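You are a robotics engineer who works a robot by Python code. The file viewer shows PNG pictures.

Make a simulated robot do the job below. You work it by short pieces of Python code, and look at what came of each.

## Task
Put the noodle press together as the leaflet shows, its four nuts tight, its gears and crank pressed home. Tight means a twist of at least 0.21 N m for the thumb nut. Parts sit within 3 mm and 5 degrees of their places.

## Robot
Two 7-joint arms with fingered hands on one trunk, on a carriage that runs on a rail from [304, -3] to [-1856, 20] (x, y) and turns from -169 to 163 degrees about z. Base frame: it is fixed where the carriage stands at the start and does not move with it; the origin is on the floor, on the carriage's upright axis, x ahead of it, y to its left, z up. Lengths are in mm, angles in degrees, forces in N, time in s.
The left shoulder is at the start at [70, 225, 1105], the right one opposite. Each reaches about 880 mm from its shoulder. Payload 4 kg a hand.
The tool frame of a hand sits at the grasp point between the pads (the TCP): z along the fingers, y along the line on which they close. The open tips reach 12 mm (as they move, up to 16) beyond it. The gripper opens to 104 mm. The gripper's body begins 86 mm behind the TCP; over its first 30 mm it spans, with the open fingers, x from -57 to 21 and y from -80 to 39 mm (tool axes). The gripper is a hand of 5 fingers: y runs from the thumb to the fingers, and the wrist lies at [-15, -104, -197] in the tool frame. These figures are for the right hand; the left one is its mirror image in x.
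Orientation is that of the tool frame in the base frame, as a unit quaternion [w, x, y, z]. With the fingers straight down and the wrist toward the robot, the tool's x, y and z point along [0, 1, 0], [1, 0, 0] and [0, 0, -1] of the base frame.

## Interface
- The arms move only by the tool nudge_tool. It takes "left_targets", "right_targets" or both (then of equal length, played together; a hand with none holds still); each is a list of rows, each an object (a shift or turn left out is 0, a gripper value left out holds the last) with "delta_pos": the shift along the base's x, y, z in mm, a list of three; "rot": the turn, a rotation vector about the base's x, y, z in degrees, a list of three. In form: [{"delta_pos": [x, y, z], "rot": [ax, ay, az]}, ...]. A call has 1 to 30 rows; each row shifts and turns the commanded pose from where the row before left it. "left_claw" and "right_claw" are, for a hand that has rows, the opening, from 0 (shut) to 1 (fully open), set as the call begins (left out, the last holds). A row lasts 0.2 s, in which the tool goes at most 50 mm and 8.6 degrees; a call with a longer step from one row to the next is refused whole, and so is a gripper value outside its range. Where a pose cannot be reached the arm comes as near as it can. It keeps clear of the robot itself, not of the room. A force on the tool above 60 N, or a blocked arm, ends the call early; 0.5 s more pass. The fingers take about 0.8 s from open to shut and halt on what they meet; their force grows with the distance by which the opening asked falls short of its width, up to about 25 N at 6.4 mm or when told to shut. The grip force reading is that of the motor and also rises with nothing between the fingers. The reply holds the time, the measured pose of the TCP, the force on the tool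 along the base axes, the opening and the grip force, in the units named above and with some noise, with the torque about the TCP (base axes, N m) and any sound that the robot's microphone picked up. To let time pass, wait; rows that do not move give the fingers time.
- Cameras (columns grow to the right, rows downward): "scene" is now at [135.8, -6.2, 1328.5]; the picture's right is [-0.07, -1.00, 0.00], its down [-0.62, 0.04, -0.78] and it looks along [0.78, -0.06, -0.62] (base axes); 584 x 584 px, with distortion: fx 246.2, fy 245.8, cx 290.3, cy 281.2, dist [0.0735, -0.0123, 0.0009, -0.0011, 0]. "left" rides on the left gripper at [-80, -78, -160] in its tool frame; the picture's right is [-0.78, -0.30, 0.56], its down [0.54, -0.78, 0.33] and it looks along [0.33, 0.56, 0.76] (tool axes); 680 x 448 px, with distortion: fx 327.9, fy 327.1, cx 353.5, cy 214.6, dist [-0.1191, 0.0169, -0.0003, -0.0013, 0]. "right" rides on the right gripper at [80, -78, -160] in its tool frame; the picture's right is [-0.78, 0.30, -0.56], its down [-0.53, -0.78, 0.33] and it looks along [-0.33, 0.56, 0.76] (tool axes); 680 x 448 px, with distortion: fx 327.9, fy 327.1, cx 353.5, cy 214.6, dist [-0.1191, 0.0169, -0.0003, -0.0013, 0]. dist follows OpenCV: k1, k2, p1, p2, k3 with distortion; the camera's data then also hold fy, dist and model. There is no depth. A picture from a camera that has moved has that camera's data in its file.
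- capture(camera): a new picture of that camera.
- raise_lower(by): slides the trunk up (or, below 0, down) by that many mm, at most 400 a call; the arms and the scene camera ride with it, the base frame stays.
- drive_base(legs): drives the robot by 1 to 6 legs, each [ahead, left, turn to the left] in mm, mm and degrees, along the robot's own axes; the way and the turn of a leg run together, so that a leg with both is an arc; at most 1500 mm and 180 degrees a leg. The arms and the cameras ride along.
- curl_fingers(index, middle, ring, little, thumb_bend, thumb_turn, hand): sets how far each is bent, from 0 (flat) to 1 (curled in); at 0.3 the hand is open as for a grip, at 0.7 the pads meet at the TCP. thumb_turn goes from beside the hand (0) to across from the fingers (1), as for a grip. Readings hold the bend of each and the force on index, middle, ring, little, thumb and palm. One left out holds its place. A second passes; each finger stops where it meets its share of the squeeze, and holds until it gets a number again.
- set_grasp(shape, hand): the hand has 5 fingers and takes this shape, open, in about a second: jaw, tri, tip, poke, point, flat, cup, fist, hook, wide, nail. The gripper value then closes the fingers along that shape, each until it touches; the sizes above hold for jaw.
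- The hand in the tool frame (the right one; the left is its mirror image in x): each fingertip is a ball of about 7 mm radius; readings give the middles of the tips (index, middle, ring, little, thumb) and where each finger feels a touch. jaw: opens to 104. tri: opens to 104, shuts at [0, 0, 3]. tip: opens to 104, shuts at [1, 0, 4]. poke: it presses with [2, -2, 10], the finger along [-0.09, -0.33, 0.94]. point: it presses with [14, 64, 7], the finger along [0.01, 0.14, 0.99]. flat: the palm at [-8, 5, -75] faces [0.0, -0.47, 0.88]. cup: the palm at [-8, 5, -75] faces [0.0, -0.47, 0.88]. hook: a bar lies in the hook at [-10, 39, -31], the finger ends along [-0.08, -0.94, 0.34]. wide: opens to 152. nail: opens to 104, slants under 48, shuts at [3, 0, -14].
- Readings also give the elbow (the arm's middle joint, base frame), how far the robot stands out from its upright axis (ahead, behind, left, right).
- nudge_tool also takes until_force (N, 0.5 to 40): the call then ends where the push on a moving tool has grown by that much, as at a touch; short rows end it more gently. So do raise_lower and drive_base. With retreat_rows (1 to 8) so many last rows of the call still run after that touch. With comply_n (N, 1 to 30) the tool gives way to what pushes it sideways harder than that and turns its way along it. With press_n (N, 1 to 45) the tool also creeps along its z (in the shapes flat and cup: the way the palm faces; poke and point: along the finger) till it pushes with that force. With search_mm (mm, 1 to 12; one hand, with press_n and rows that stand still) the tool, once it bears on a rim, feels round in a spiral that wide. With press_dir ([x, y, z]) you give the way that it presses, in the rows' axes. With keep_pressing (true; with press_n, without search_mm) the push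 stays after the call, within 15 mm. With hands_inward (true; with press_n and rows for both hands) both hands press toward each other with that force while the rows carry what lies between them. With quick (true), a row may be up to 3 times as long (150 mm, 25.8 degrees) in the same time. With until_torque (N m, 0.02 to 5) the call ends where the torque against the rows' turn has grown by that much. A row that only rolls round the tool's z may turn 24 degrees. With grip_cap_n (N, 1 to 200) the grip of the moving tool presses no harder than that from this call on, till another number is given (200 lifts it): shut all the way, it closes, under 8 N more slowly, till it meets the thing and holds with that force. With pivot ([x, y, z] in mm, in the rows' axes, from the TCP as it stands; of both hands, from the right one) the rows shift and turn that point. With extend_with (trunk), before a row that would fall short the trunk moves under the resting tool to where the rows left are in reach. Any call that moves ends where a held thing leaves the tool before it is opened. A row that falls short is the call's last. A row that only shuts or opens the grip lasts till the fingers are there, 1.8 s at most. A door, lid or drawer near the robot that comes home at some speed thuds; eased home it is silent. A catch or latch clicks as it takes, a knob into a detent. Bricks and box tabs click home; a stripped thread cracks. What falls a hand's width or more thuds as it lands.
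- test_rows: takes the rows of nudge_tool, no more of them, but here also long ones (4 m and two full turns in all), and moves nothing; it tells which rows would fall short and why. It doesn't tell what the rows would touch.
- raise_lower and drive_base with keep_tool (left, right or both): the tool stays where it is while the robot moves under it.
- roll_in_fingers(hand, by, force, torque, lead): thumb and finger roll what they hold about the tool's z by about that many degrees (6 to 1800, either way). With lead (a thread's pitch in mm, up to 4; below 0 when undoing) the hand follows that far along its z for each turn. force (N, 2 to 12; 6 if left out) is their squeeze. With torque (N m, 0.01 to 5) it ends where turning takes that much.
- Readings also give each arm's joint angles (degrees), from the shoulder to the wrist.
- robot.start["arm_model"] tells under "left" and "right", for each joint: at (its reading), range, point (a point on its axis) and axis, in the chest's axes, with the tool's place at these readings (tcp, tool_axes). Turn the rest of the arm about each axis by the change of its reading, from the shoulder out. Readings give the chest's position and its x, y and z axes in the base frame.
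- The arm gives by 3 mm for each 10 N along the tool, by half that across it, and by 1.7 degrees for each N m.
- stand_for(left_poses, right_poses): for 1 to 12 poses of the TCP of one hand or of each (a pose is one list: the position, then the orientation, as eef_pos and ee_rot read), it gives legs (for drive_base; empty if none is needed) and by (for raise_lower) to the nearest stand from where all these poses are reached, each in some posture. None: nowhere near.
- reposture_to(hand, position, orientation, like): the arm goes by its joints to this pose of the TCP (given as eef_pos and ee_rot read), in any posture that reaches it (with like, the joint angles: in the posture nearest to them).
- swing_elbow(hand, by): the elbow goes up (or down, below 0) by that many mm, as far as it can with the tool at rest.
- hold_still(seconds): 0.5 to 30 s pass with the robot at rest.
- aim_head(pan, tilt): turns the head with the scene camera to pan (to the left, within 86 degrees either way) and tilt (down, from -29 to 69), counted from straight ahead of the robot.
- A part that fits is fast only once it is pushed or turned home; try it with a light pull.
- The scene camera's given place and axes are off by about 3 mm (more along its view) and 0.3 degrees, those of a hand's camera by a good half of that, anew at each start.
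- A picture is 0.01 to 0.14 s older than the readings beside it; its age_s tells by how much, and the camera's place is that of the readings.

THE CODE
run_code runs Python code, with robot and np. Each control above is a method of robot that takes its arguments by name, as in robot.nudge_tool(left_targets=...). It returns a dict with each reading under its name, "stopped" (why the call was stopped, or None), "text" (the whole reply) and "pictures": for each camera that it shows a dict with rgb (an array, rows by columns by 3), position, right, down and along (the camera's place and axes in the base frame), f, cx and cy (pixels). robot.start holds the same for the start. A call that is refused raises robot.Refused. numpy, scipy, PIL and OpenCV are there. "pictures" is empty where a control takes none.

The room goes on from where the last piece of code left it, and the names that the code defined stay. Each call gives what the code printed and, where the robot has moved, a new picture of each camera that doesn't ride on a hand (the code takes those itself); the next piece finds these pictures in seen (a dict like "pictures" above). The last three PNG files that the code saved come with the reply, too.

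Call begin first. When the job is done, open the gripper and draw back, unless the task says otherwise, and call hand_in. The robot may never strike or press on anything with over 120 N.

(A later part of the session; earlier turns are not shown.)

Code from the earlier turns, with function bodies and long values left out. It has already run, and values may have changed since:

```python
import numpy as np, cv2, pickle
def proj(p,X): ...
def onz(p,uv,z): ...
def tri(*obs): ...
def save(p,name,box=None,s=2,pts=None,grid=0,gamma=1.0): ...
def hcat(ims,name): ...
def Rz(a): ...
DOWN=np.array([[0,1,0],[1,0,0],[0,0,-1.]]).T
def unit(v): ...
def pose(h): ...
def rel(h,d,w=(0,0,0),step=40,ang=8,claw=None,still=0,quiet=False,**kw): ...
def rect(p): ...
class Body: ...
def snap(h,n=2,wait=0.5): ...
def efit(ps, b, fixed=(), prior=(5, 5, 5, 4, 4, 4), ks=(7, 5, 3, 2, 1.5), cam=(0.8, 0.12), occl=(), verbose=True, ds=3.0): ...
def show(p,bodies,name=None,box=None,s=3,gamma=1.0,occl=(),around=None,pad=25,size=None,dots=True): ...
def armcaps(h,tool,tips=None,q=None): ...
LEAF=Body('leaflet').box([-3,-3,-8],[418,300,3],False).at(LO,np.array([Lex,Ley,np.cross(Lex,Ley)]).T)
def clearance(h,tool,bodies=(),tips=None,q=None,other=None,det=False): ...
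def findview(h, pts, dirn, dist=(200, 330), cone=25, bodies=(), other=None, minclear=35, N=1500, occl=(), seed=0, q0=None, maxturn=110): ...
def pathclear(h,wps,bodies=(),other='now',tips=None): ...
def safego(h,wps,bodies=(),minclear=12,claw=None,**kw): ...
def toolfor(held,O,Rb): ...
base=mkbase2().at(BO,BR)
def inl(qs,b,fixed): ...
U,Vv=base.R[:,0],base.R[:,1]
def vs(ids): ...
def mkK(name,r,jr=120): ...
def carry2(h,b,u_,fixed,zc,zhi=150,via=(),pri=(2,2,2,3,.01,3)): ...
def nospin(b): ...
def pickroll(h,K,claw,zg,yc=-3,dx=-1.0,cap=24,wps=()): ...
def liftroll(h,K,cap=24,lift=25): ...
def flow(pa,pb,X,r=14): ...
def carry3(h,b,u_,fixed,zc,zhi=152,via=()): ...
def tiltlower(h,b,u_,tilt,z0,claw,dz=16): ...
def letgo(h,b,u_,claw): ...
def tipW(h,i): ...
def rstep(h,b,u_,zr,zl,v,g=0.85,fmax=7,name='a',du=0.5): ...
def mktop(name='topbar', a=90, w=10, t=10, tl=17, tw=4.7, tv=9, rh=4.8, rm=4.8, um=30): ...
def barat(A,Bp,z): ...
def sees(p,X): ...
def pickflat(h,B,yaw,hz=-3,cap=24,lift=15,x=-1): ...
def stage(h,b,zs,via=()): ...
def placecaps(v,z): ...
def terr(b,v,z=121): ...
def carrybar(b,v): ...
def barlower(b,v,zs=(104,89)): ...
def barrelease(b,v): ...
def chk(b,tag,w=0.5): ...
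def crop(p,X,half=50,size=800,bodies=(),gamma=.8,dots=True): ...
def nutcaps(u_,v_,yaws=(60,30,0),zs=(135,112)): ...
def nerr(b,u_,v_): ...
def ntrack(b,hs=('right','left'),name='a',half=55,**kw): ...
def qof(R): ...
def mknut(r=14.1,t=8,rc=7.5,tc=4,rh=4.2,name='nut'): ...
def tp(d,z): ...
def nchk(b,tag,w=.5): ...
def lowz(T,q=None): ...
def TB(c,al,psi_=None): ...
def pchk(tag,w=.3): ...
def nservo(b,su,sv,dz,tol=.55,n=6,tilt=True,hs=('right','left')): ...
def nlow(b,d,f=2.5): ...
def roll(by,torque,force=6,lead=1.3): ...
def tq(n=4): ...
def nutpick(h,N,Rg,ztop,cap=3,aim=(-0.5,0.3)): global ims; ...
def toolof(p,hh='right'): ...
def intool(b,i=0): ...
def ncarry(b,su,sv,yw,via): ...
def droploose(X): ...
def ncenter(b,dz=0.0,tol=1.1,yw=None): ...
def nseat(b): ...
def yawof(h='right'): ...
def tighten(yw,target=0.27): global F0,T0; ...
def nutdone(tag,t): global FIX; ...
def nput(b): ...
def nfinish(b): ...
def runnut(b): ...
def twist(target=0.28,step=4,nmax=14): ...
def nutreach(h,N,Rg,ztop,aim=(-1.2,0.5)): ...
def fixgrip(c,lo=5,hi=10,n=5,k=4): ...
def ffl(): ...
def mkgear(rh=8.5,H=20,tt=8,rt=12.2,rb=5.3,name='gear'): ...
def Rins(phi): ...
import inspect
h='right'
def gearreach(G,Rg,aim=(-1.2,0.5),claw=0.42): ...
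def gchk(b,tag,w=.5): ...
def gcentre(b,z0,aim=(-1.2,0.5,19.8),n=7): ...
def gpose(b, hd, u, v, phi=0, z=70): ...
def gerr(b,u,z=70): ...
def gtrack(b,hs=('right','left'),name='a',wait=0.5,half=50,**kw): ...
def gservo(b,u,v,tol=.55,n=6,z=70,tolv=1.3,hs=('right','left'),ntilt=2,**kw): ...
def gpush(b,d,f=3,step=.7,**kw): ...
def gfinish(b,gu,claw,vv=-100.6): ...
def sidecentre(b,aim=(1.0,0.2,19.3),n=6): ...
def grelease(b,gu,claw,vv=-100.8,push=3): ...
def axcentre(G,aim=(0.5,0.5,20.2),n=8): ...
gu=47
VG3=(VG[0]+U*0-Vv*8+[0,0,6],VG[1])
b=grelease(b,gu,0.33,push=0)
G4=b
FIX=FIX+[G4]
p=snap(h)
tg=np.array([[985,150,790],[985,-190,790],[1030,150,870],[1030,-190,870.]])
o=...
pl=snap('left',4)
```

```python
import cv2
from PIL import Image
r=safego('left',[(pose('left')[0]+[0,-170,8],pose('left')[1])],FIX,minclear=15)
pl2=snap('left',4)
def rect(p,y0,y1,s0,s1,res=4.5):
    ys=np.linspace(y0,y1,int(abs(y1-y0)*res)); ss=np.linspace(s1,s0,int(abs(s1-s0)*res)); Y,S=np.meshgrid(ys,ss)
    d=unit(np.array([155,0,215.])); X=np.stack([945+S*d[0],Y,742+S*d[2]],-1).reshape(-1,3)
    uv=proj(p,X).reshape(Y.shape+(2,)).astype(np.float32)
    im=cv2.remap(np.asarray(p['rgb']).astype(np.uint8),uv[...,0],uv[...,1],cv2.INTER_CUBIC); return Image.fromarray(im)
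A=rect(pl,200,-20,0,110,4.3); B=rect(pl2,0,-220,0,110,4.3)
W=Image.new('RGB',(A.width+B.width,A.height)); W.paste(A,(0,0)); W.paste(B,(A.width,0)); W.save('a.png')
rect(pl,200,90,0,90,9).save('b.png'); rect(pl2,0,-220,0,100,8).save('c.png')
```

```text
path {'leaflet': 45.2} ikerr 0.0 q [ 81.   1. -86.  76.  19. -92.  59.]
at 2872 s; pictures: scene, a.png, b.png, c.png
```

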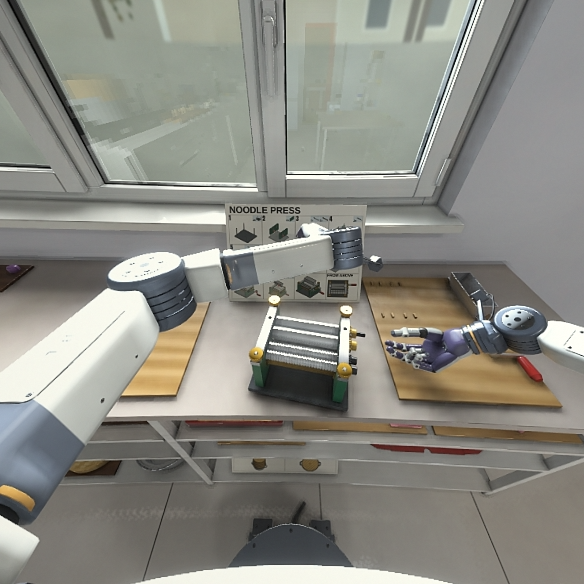

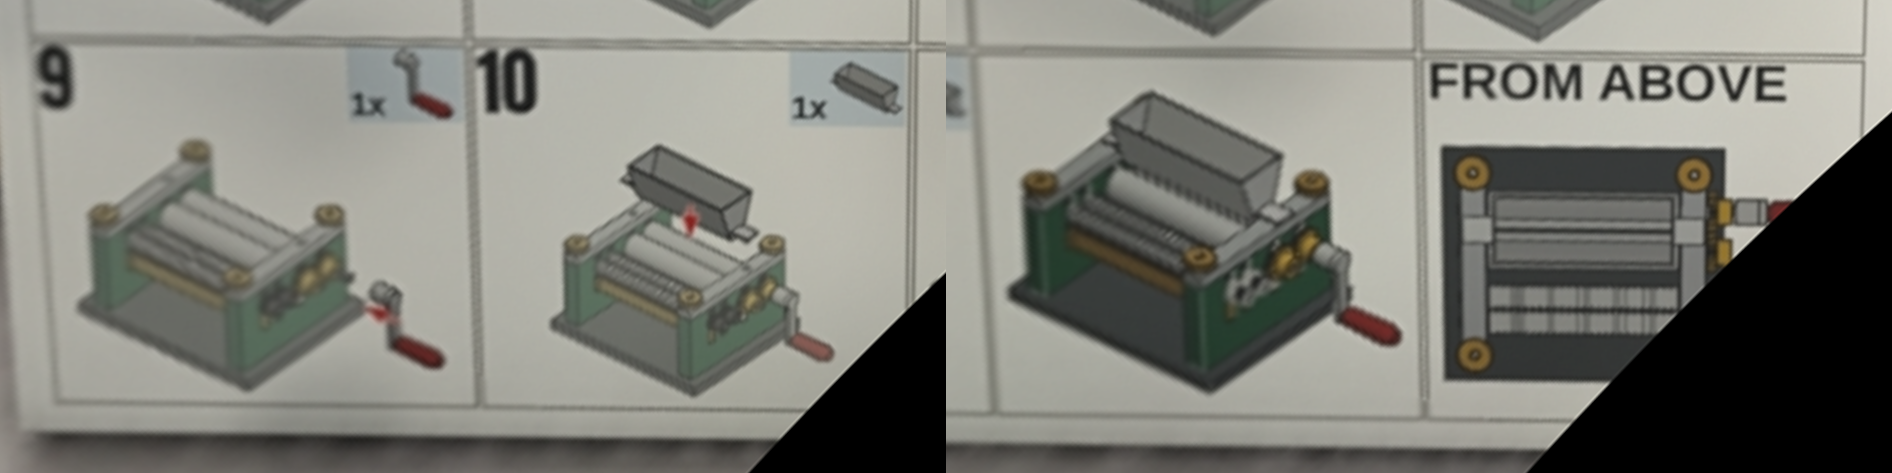

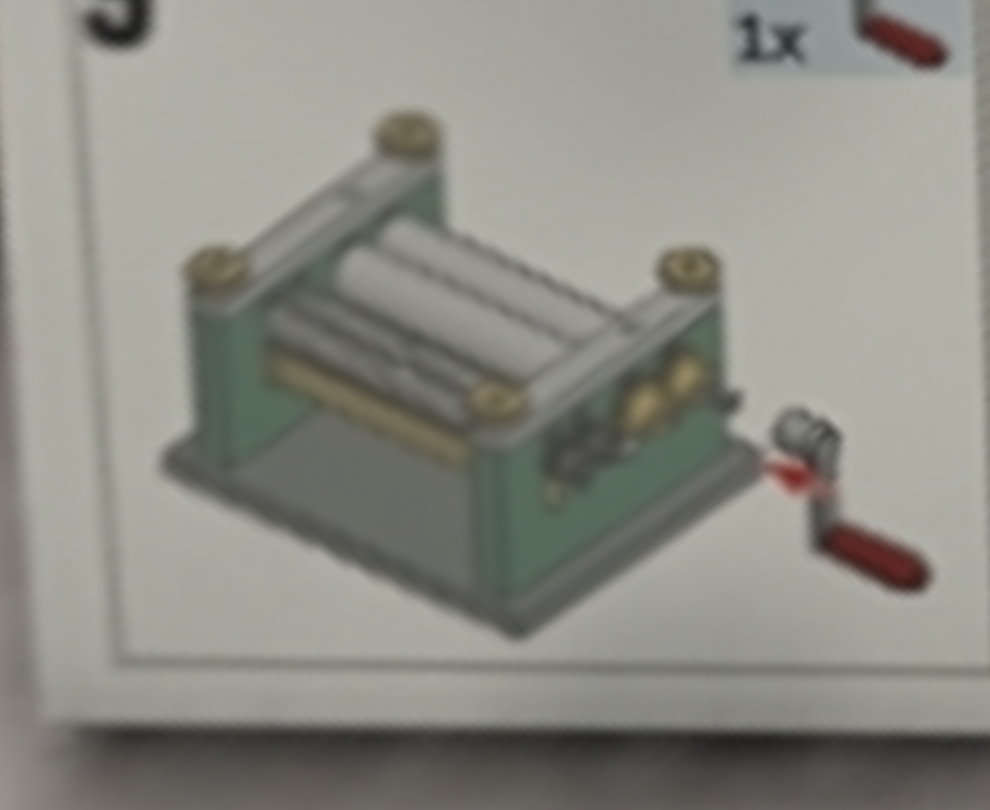

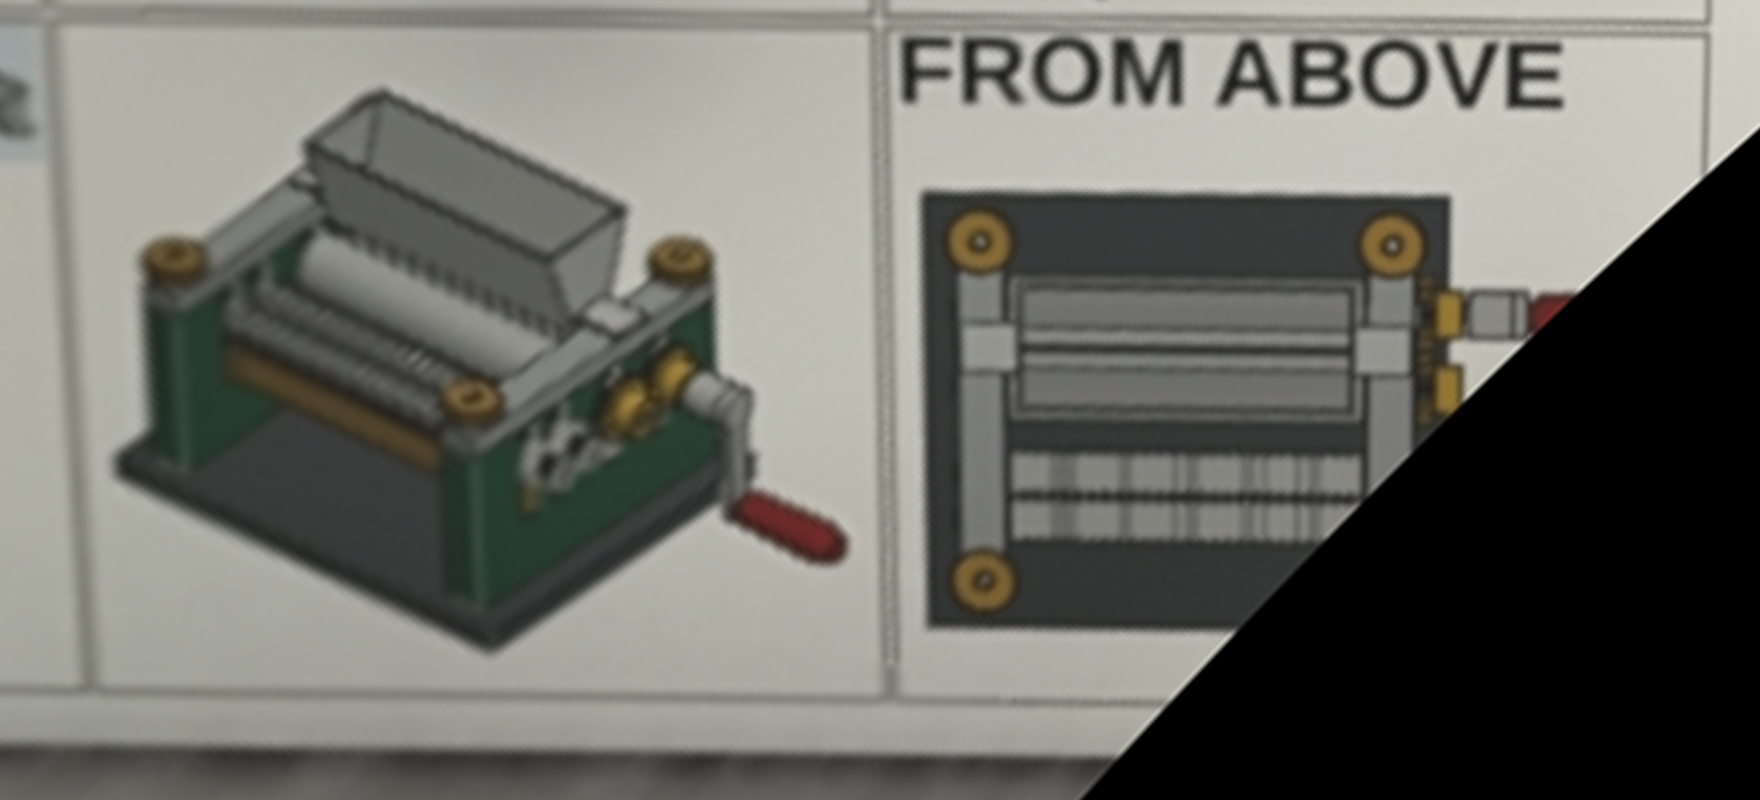

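```python
r=safego('left',[(pose('left')[0]+[-100,0,10],pose('left')[1]),(VG3[0]+[0,0,15],VG3[1]),VG3],FIX,minclear=15)
P0,R0=pose(h)
CP=[]
r=safego(h,[(P0-Vv*40+[0,0,15],R0),(np.array([760,-440,850.]),Rz(-10)@DOWN),(np.array([790,-570,830.]),Rz(-10)@DOWN)],FIX,minclear=10,claw=0.6); CP.append(snap(h,3))
r=safego(h,[(np.array([770,-590,830.]),Rz(-60)@DOWN)],FIX,minclear=10); CP.append(snap(h,3))
hcat([show(q,[],box=(0,0,680,448),s=1.45) for q in CP],'a')
```

```text
path {'nutRR': 46.1, 'base': 51.9, 'topbarR': 52.2, 'roller': 59.6, 'roller2': 56.6} ikerr 0.0 q [  80.    7.  -86.  112.   34. -103.   46.]
path {'room': 42.1, 'rightparts': 39.5, 'hopper': 49.5} ikerr 0.0 q [ 73.  88. -88.  91.  76. -40.  21.]
path {'rightparts': 37.8, 'hopper': 40.8} ikerr 0.0 q [ 68.  83. -81.  97.  48. -71.  85.]
at 2883 s; pictures: scene, a.png
```

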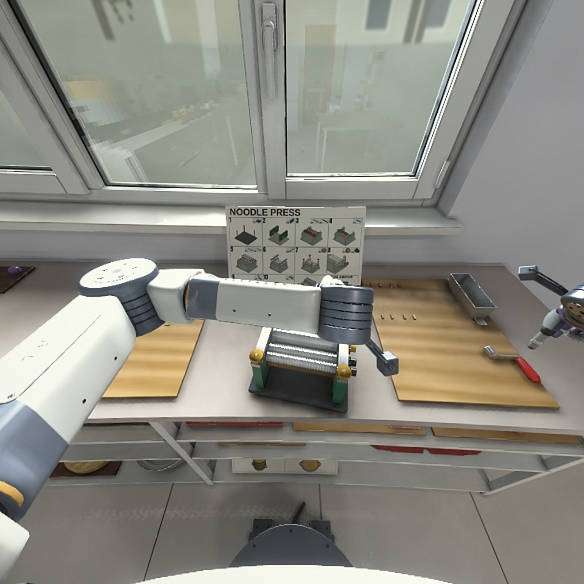

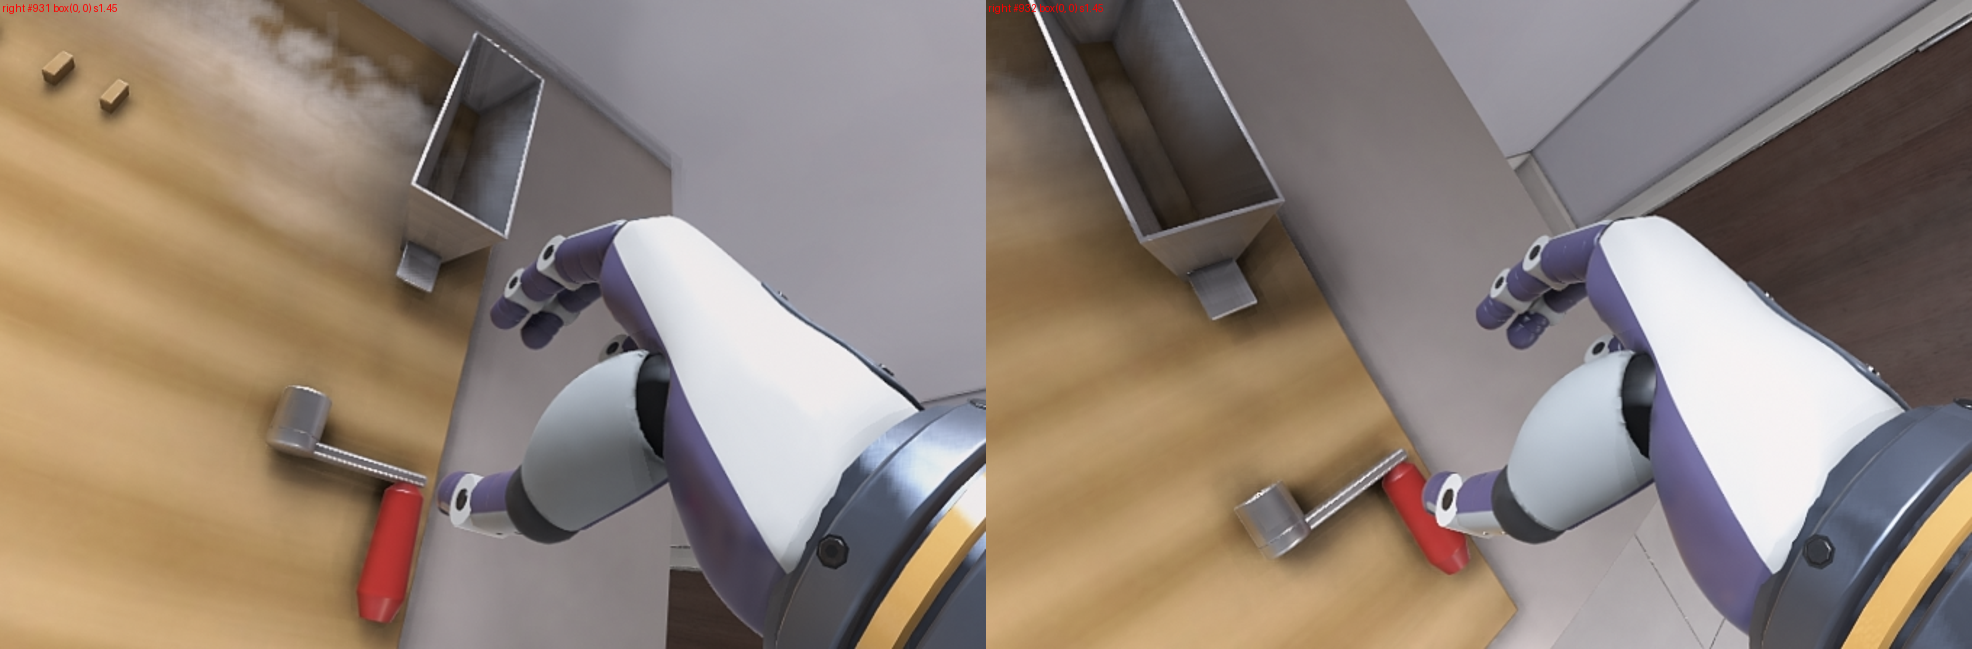

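```python
cc=np.array([765,-545,760.])
cpts=np.array([[795,-515,760],[710,-575,760],[770,-580,760.]])
o1=findview(h,cpts,unit(np.array([-.6,.35,.7])),dist=(180,230),cone=14,bodies=FIX,other=None,minclear=25,N=1000,seed=1)
o2=findview(h,cpts,unit(np.array([.45,.45,.75])),dist=(180,240),cone=16,bodies=FIX,other=None,minclear=25,N=1500,seed=1)
for o in (o1,o2):
    if o is not None: pathclear(h,[(pose(h)[0]+[0,0,25],pose(h)[1]),(o[0]+[0,0,30],o[1]),o],FIX)
```

```text
view [ 715. -652.  788.] rot [-23.  -9. -15.] cam [ 646. -500.  889.] q [ 58.  97. -91. 101.  15. -32.  69.] {'room': 26.8, 'rightparts': 36.6}
view [ 757. -620.  809.] rot [-31.  40. -29.] cam [ 838. -467.  899.] q [ 75.  62. -89.  66.  53. -91.  27.] {'room': 33.0, 'rightparts': 38.3, 'hopper': 52.4}
path {'rightparts': 36.6, 'room': 26.8} ikerr 0.0 q [ 59.  97. -93. 101.  15. -33.  68.]
path {'rightparts': 38.3, 'room': 33.0, 'hopper': 52.4} ikerr 0.0 q [ 73.  62. -87.  66.  52. -91.  27.]
at 2883 s; pictures: none, as the robot has not moved
```

```python
for o in (o1,o2):
    r=safego(h,[(pose(h)[0]+[0,0,25],pose(h)[1]),(o[0]+[0,0,30],o[1]),(o[0]+[0,0,5],o[1])],FIX,minclear=15); CP.append(snap(h,3))
r=rel(h,[0,0,45],quiet=True)
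hcat([crop(q,cc,105,900,[],gamma=.8) for q in CP[:2]],'a'); hcat([crop(q,cc,105,900,[],gamma=.8) for q in CP[2:]],'b')
```

```text
path {'rightparts': 38.3, 'room': 31.8} ikerr 0.0 q [ 60.  97. -92. 101.  16. -33.  67.]
path {'room': 38.0, 'rightparts': 40.3, 'hopper': 55.8} ikerr 0.0 q [ 71.  62. -81.  67.  50. -94.  25.]
at 2892 s; pictures: scene, a.png, b.png
```

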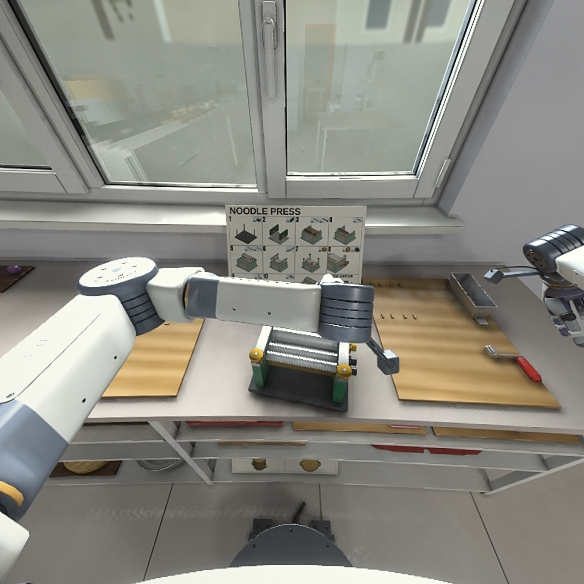

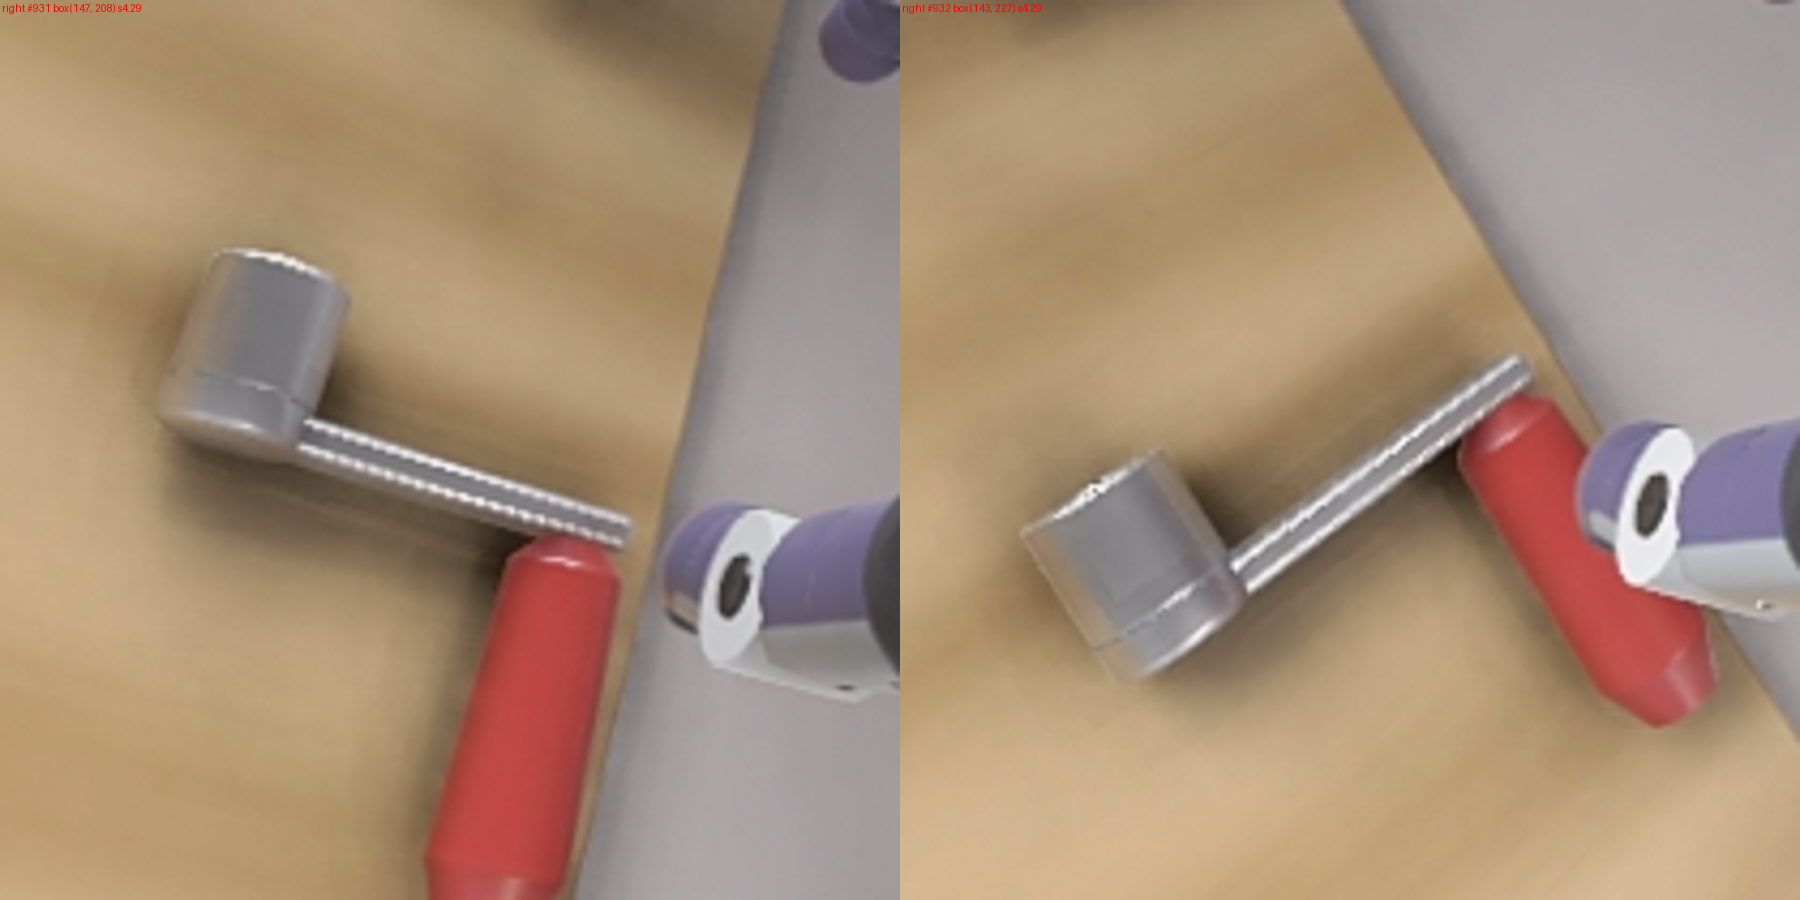

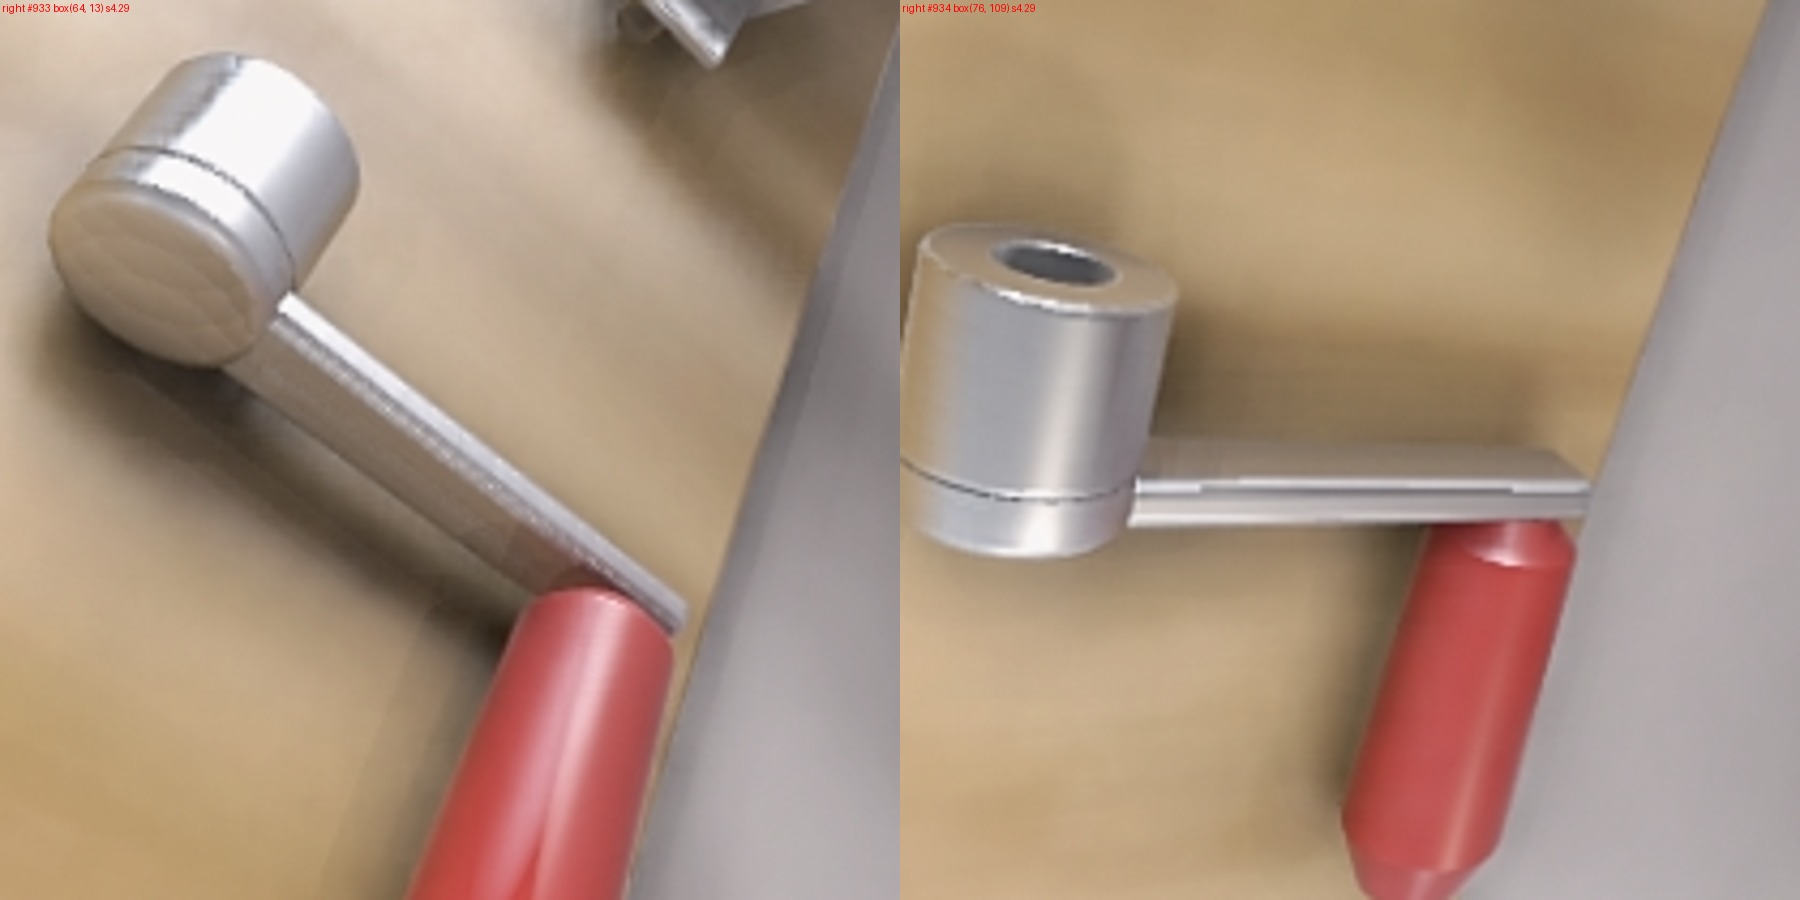

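```python
s=900/210
def U_(i,x,y):
    ox,oy=[(147,208),(143,227),(64,13),(76,109)][i]; x=x-900 if i in (1,3) else x
    return (ox+x/s,oy+y/s)
for z in (759.5,):
    print('bore',onz(CP[3],U_(3,1055,263),z),'back',onz(CP[2],U_(2,152,278),z))
print('arm top end, hub side',tri((CP[0],U_(0,632,522)),(CP[1],U_(1,1516,356)),(CP[2],U_(2,688,608)),(CP[3],U_(3,1590,484))))
print('arm top end, handle side',tri((CP[0],U_(0,626,548)),(CP[1],U_(1,1532,380)),(CP[2],U_(2,678,636)),(CP[3],U_(3,1586,516))))
print('arm root top hub side',tri((CP[0],U_(0,310,422)),(CP[1],U_(1,1230,560)),(CP[2],U_(2,292,294)),(CP[3],U_(3,1138,484))))
for nm,i,x,y in [('h near L',0,506,570),('h near R',0,621,590),('h far L',0,425,865),('h far R',0,570,890),('h far L',3,1342,815),('h far R',3,1502,845),('tip',1,1690,705),('hubL',0,215,255),('hubR',0,350,298)]:
    print(nm,onz(CP[i],U_(i,x,y),759))
```

```text
bore [ 783.44 -511.26  759.5 ] back [ 760.8  -511.06  759.5 ]
arm top end, hub side (array([ 762.34, -576.14,  763.46]), array([0.79, 1.45, 2.8 , 1.7 ]))
arm top end, handle side (array([ 757.75, -576.23,  763.66]), array([0.35, 1.68, 2.06, 1.2 ]))
arm root top hub side (array([ 763.34, -520.86,  766.23]), array([1.4 , 1.21, 2.57, 1.12]))
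h near L [ 750.03 -558.99  759.  ]
h near R [ 751.45 -579.24  759.  ]
h far L [ 705.81 -558.21  759.  ]
h far R [ 705.48 -582.02  759.  ]
h far L [ 710.58 -556.53  759.  ]
h far R [ 699.77 -583.21  759.  ]
tip [ 694.54 -568.83  759.  ]
hubL [ 783.42 -500.29  759.  ]
hubR [ 783.91 -522.01  759.  ]
at 2892 s; pictures: none, as the robot has not moved
```

```python
def mkcrank(rh=11,L=27,g=20,a0=21,a1=26,aw=7,al=65.5,hx=57,hr=9.2,h0=32,h1=77,hend=86):
    B=Body('crank'); B.cyl(2,[0,0,0],rh,0,L); B.circ(2,[0,0,0],5.3); B.circ(2,[0,0,g],rh)
    B.box([8,-aw,a0],[al,aw,a1]); B.cyl(2,[hx,0,0],hr,h0,h1); B.dims=dict(rh=rh,L=L,g=g,a0=a0,a1=a1,aw=aw,al=al,hx=hx,hr=hr,h0=h0,h1=h1,hend=hend); return B
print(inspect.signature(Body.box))
zc=np.array([-1.,0,0]); xc=unit(np.array([0,-1,-0.03])); Rc=np.array([xc,np.cross(zc,xc),zc]).T
try:
    K=mkcrank().at([784.5,-511,759.5],Rc)
    K,qs=efit(CP,K,[],prior=(3,3,3,3,3,3),cam=(.5,.1)); print(K.O,K.R,inl(qs,K,[]))
    hcat([crop(q,cc,125,900,[K],gamma=.8) for q in qs[:2]],'a'); hcat([crop(q,cc,125,900,[K],gamma=.8) for q in qs[2:]],'b')
except Exception as e:
    import traceback; traceback.print_exc()
```

```text
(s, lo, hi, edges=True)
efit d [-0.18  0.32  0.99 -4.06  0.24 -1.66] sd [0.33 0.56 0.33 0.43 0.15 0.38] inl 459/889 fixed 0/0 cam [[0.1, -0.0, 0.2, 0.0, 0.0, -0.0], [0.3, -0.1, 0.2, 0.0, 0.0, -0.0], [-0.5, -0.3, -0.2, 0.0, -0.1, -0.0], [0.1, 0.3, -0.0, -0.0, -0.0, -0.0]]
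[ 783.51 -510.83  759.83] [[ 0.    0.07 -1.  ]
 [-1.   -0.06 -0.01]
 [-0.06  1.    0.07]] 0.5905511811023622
at 2892 s; pictures: a.png, b.png
```

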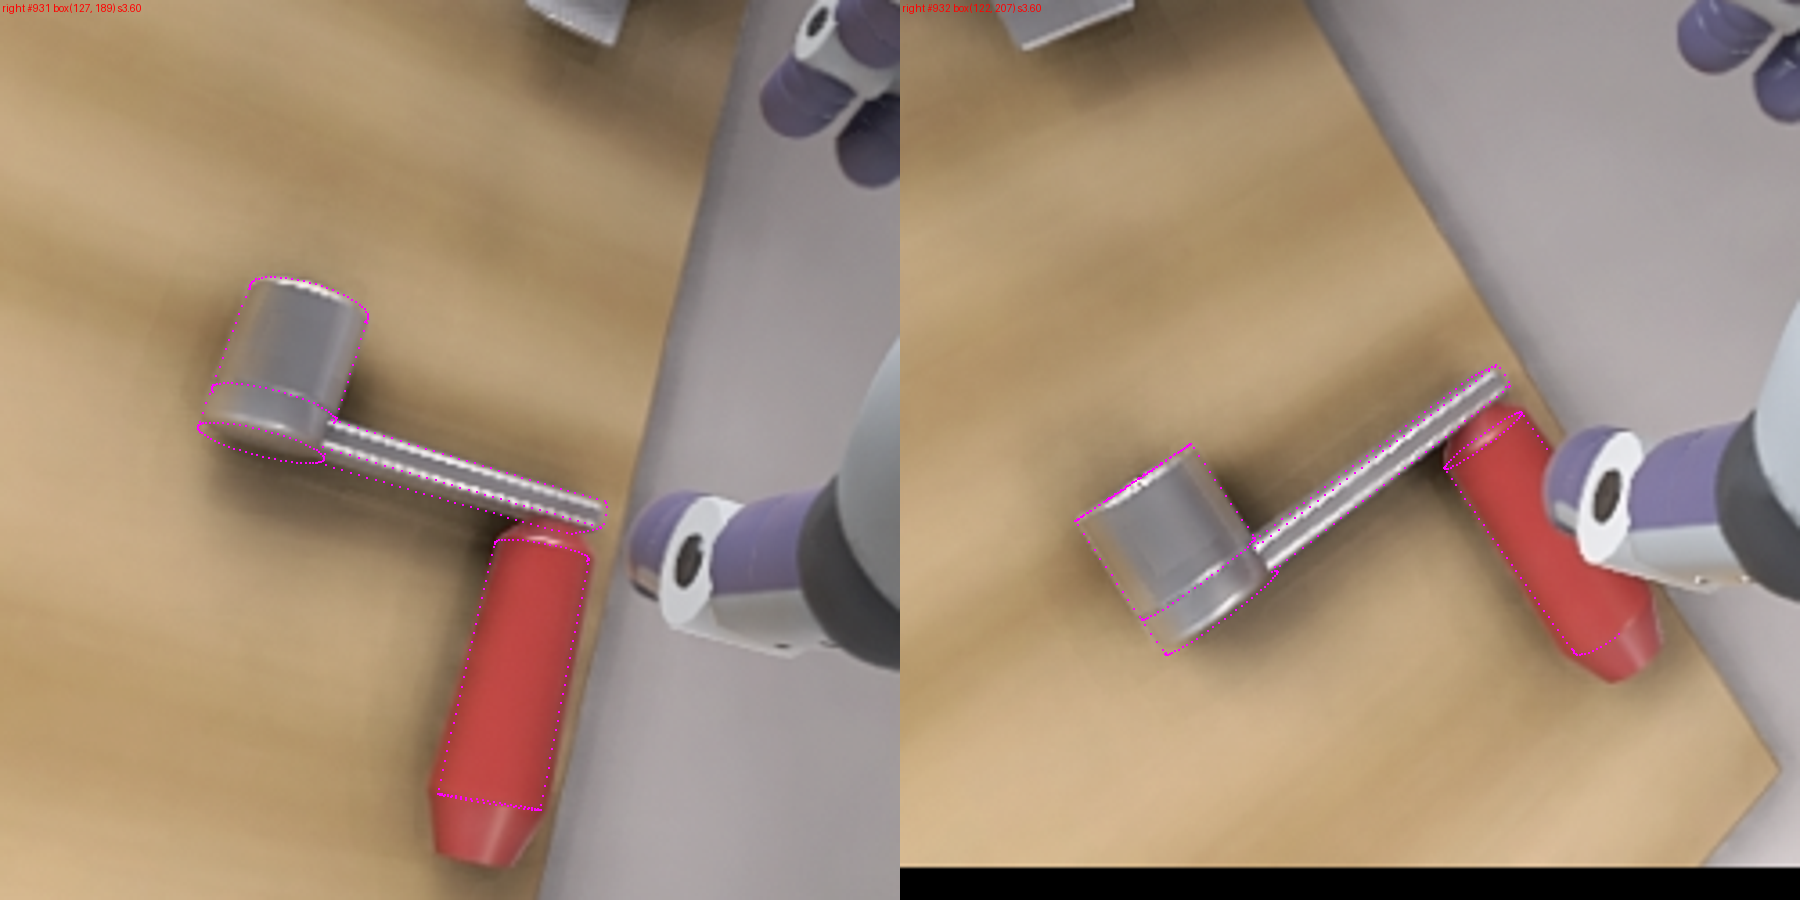

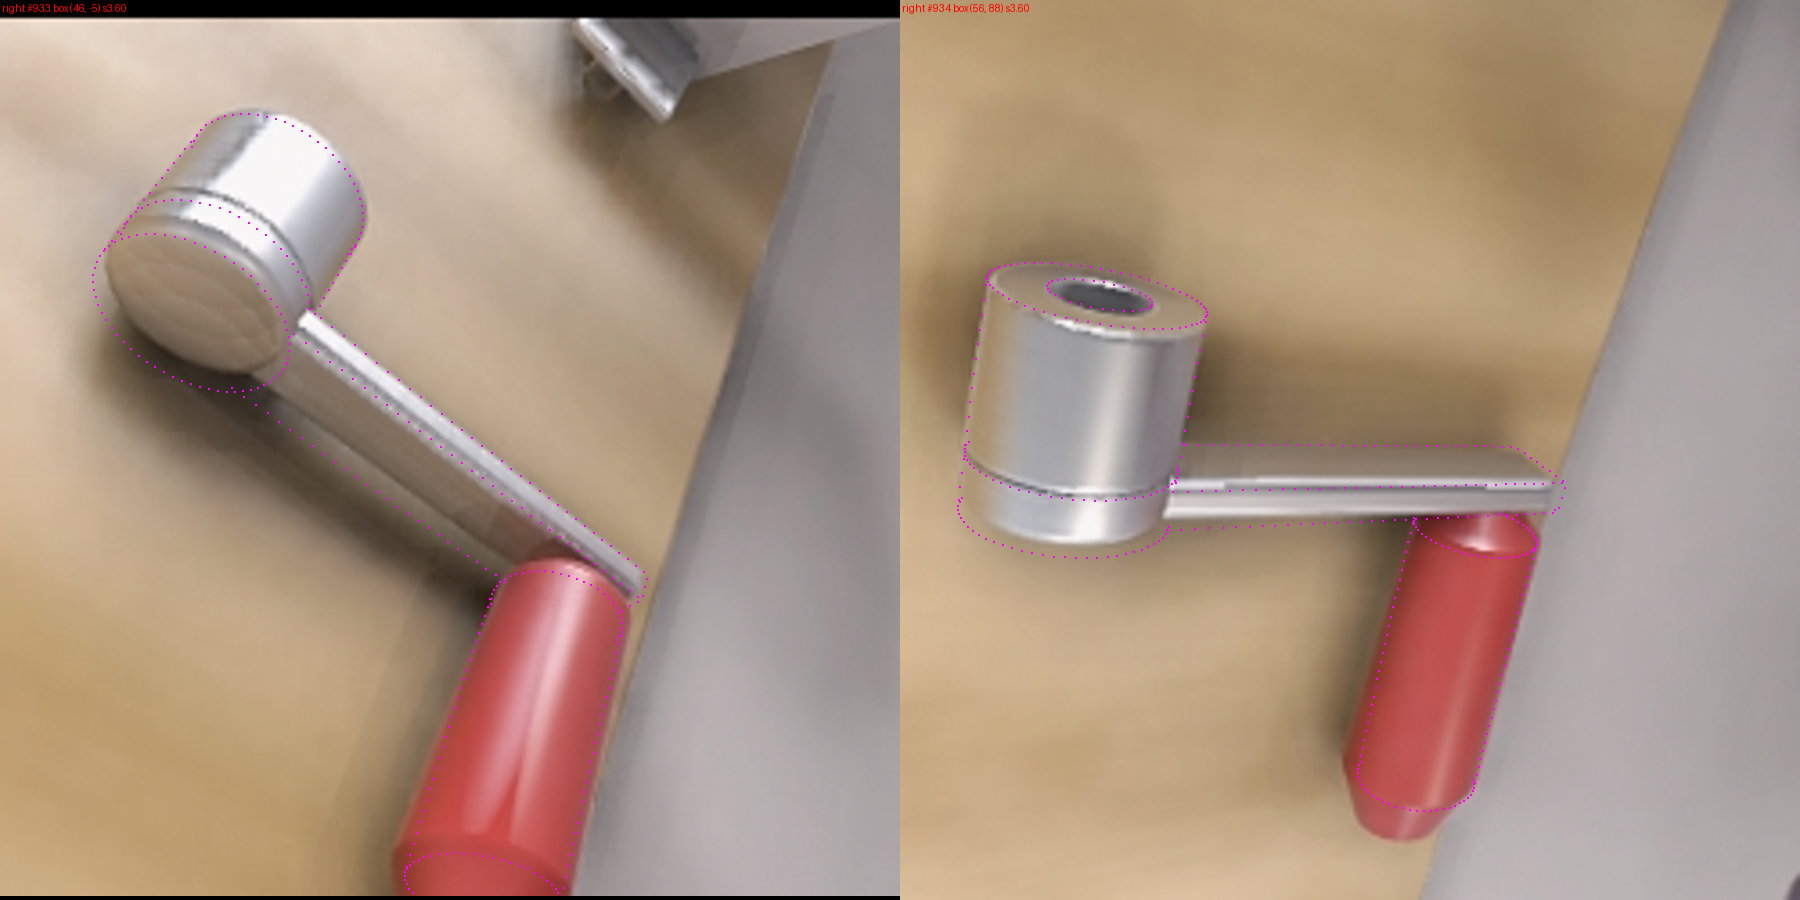

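```python
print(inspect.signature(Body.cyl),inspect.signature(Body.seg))
def mkcrank(rh=11,L=25.5,g=19.8,a0=20.3,a1=25.3,aw=6,al=64.7,hx=57,r0=9.2,r1=10.8,h0=31,h1=75):
    B=Body('crank'); B.cyl(2,[0,0,0],rh,0,L); B.circ(2,[0,0,0],5.3); B.circ(2,[0,0,g],rh)
    B.box([8,-aw,a0],[al,aw,a1])
    n=5
    for i in range(n):
        B.cyls.append((2,np.array([hx,0,0.]),r0+(r1-r0)*(i+.5)/n,h0+(h1-h0)*i/n,h0+(h1-h0)*(i+1)/n,True))
    B.circ(2,[hx,0,h0],r0); B.circ(2,[hx,0,h1],r1)
    B.cyls.append((2,np.array([hx,0,0.]),8.5,h1,h1+10,False))
    B.dims=dict(rh=rh,L=L,g=g,a0=a0,a1=a1,aw=aw,al=al,hx=hx,r0=r0,r1=r1,h0=h0,h1=h1); return B
d=mkcrank().dims
def sc(d,K0):
    k,qs=efit(CP,mkcrank(**d).at(K0.O,K0.R),[],prior=(2,2,2,2,2,2),cam=(.5,.1),verbose=False,ks=(4,3,2,1.5)); return inl(qs,k,[]),k,qs
s0,K,qs=sc(d,K); print(s0)
for it in range(1):
    for key,st in [('hx',.6),('r0',.3),('r1',.3),('L',.6),('aw',.5),('al',.6),('h1',1),('h0',.7),('g',.5),('rh',.25)]:
        for sg in (1,-1):
            d2=dict(d); d2[key]+=sg*st; s1,k1,q1=sc(d2,K)
            if s1>s0+.002: d,s0,K,qs=d2,s1,k1,q1; break
print(d,s0,K.O,K.R)
hcat([crop(q,cc,125,900,[K],gamma=.8) for q in qs[1:3]],'a')
```

```text
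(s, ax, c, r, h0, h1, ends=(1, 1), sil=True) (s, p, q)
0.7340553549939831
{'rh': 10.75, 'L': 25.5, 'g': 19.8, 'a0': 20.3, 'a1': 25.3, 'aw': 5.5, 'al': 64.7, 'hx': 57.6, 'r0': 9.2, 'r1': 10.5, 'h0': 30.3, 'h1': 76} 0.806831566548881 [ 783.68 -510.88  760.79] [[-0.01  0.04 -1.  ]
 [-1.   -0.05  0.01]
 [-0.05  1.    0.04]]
at 2892 s; pictures: a.png
```

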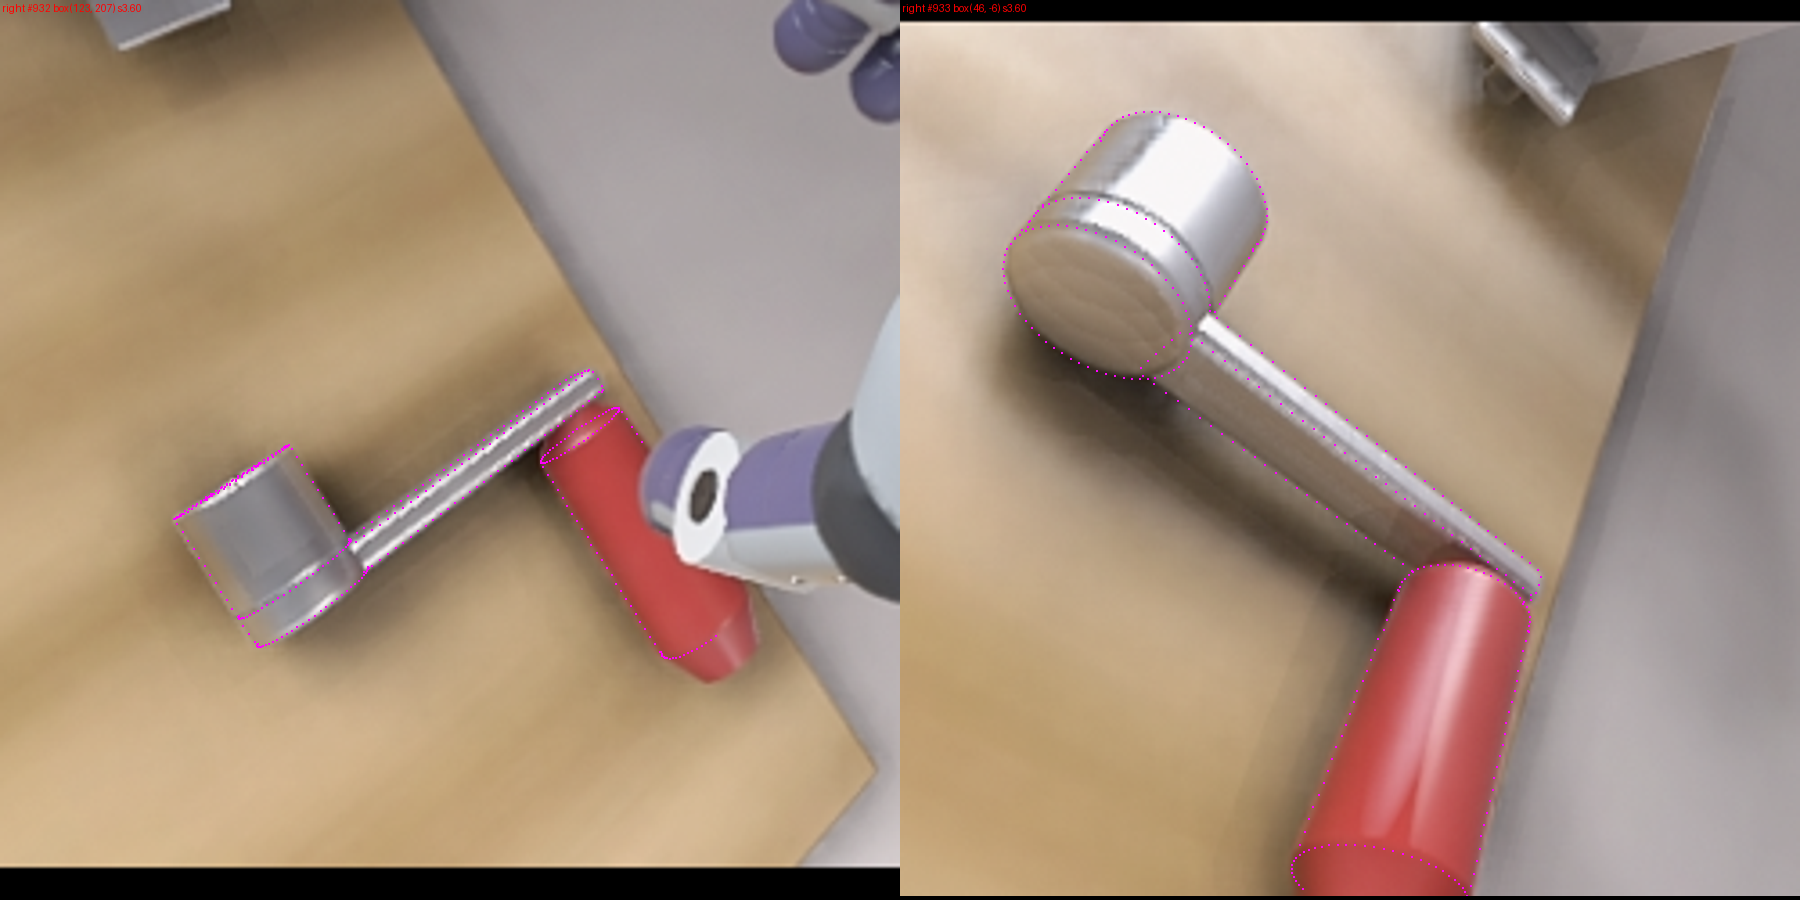

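```python
KM=mkcrank(**d); K0=K
gz=53
Hc=K.W([[d['hx'],0,gz]])[0]; yawK=np.degrees(np.arctan2(-K.R[1,2],-K.R[0,2])); print(Hc,yawK)
Rg=Rz(-90+yawK)@DOWN; Pg=np.array([Hc[0],Hc[1],762.8])
hdK=(Rg.T@(K.O-Pg),Rg.T@K.R); print(hdK)
def Rcr(th): # th=0: arm to the back, 90: arm down
    x=np.cos(np.radians(th))*U-np.sin(np.radians(th))*np.array([0,0,1.]); return np.array([x,np.cross(-Vv,x),-Vv]).T
P0,R0=pose(h)
wps=[(Pg+[0,0,70],Rg),(Pg,Rg),(Pg+[0,0,50],Rg),toolfor(hdK,base.W([[47,-230,72]])[0],Rcr(0)),toolfor(hdK,base.W([[47,-122,70]])[0],Rcr(0))]
pathclear(h,wps,FIX)
for th in (15,30,45,60):
    pathclear(h,wps+[toolfor(hdK,base.W([[47,-122,70]])[0],Rcr(th))],FIX)
capsK=[armcaps(h,toolfor(hdK,base.W([[47,v,70]])[0],Rcr(0))) for v in (-122,-160)]
print([clearance('left',VG3,FIX,other=c,det=True) for c in capsK])
kp=base.W([[47,-120,70],[47,-170,70],[60,-150,70]])
VK=[]
for seed,dn in enumerate([(-.85,0,.5),(-.8,-.1,.6),(-.9,-.2,.35)]):
    o=findview('left',kp,base.R@unit(np.array(dn)),dist=(210,300),cone=12,bodies=FIX,other=None,minclear=30,N=1200,seed=seed)
    if o is not None: print([clearance('left',o,FIX,other=c,det=True).get('other') for c in capsK]); VK.append(o)
```

```text
[ 730.3  -568.12  760.31] -0.319533229435368
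(array([ 53.07, -57.54,   2.01]), array([[-0.  ,  0.04, -1.  ],
       [ 1.  ,  0.05, -0.  ],
       [ 0.05, -1.  , -0.04]]))
path {'rightparts': -25.0, 'room': 8.1, 'other': -9.8, 'roller2': 25.4, 'roller': 57.2, 'nutRR': 58.5, 'gear1': 53.5, 'gear4': 44.4} ikerr 0.0 q [ 61.  55. -73. 119.  35. -78.  76.]
path {'rightparts': -25.0, 'room': 8.1, 'other': -9.8, 'roller2': 25.4, 'roller': 57.2, 'nutRR': 56.4, 'gear1': 53.5, 'gear4': 44.4} ikerr 0.0 q [ 63.  52. -71. 108.  52. -80.  67.]
path {'rightparts': -25.0, 'room': 8.1, 'other': -9.8, 'roller2': 25.2, 'roller': 57.2, 'nutRR': 55.9, 'gear1': 53.5, 'gear4': 44.4, 'base': 57.6} ikerr 0.0 q [ 64.  47. -70.  96.  66. -85.  58.]
path {'rightparts': -25.0, 'room': 8.1, 'other': -9.8, 'roller2': 24.9, 'roller': 56.9, 'nutRR': 56.0, 'gear1': 53.2, 'gear4': 44.3, 'base': 47.5} ikerr 0.0 q [ 65.  41. -70.  83.  76. -92.  51.]
path {'rightparts': -25.0, 'room': -9.8, 'other': -9.8, 'roller2': 24.6, 'roller': 56.4, 'nutRR': 55.9, 'gear1': 52.7, 'gear4': 44.2, 'base': 44.8, 'leaflet': 59.5, 'plate': 60.0} ikerr 0.0 q [  65.   35.  -70.   68.   84. -100.   44.]
[{'base': 51.9, 'roller': 59.6, 'roller2': 56.6, 'topbarR': 52.2, 'nutRR': 46.1, 'other': -9.4}, {'base': 51.9, 'roller': 59.6, 'roller2': 56.6, 'topbarR': 52.2, 'nutRR': 46.1, 'other': 25.6}]
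view [742. -79. 899.] rot [ 20. -32.  -8.] cam [ 589. -181.  956.] q [ 101.   -9. -117.  113.   36. -107.  110.] {'base': 37.2, 'plate': 39.4, 'cutter': 46.4, 'cutter2': 38.5, 'roller': 36.1, 'roller2': 53.1, 'topbarR': 30.9, 'nutRR': 42.1, 'nutFR': 33.2}
[6.6, 31.3]
view [ 786. -114.  919.] rot [ 27. -33. -34.] cam [ 605. -161.  962.] q [ 78.   4. -95. 110.   9. -94.  56.] {'base': 32.6, 'plate': 50.9, 'roller': 57.4, 'roller2': 53.9, 'topbarR': 39.6, 'nutRR': 35.0}
[-33.0, -9.8]
view [ 744. -124.  933.] rot [ 33. -51. -20.] cam [ 568. -198.  915.] q [  56.   -4.  -93.  109.  -34. -107.   43.] {'base': 46.4, 'plate': 55.2, 'topbarR': 42.8, 'nutFR': 44.1, 'nutFL': 53.1}
[-8.1, -1.4]
at 2892 s; pictures: none, as the robot has not moved
```

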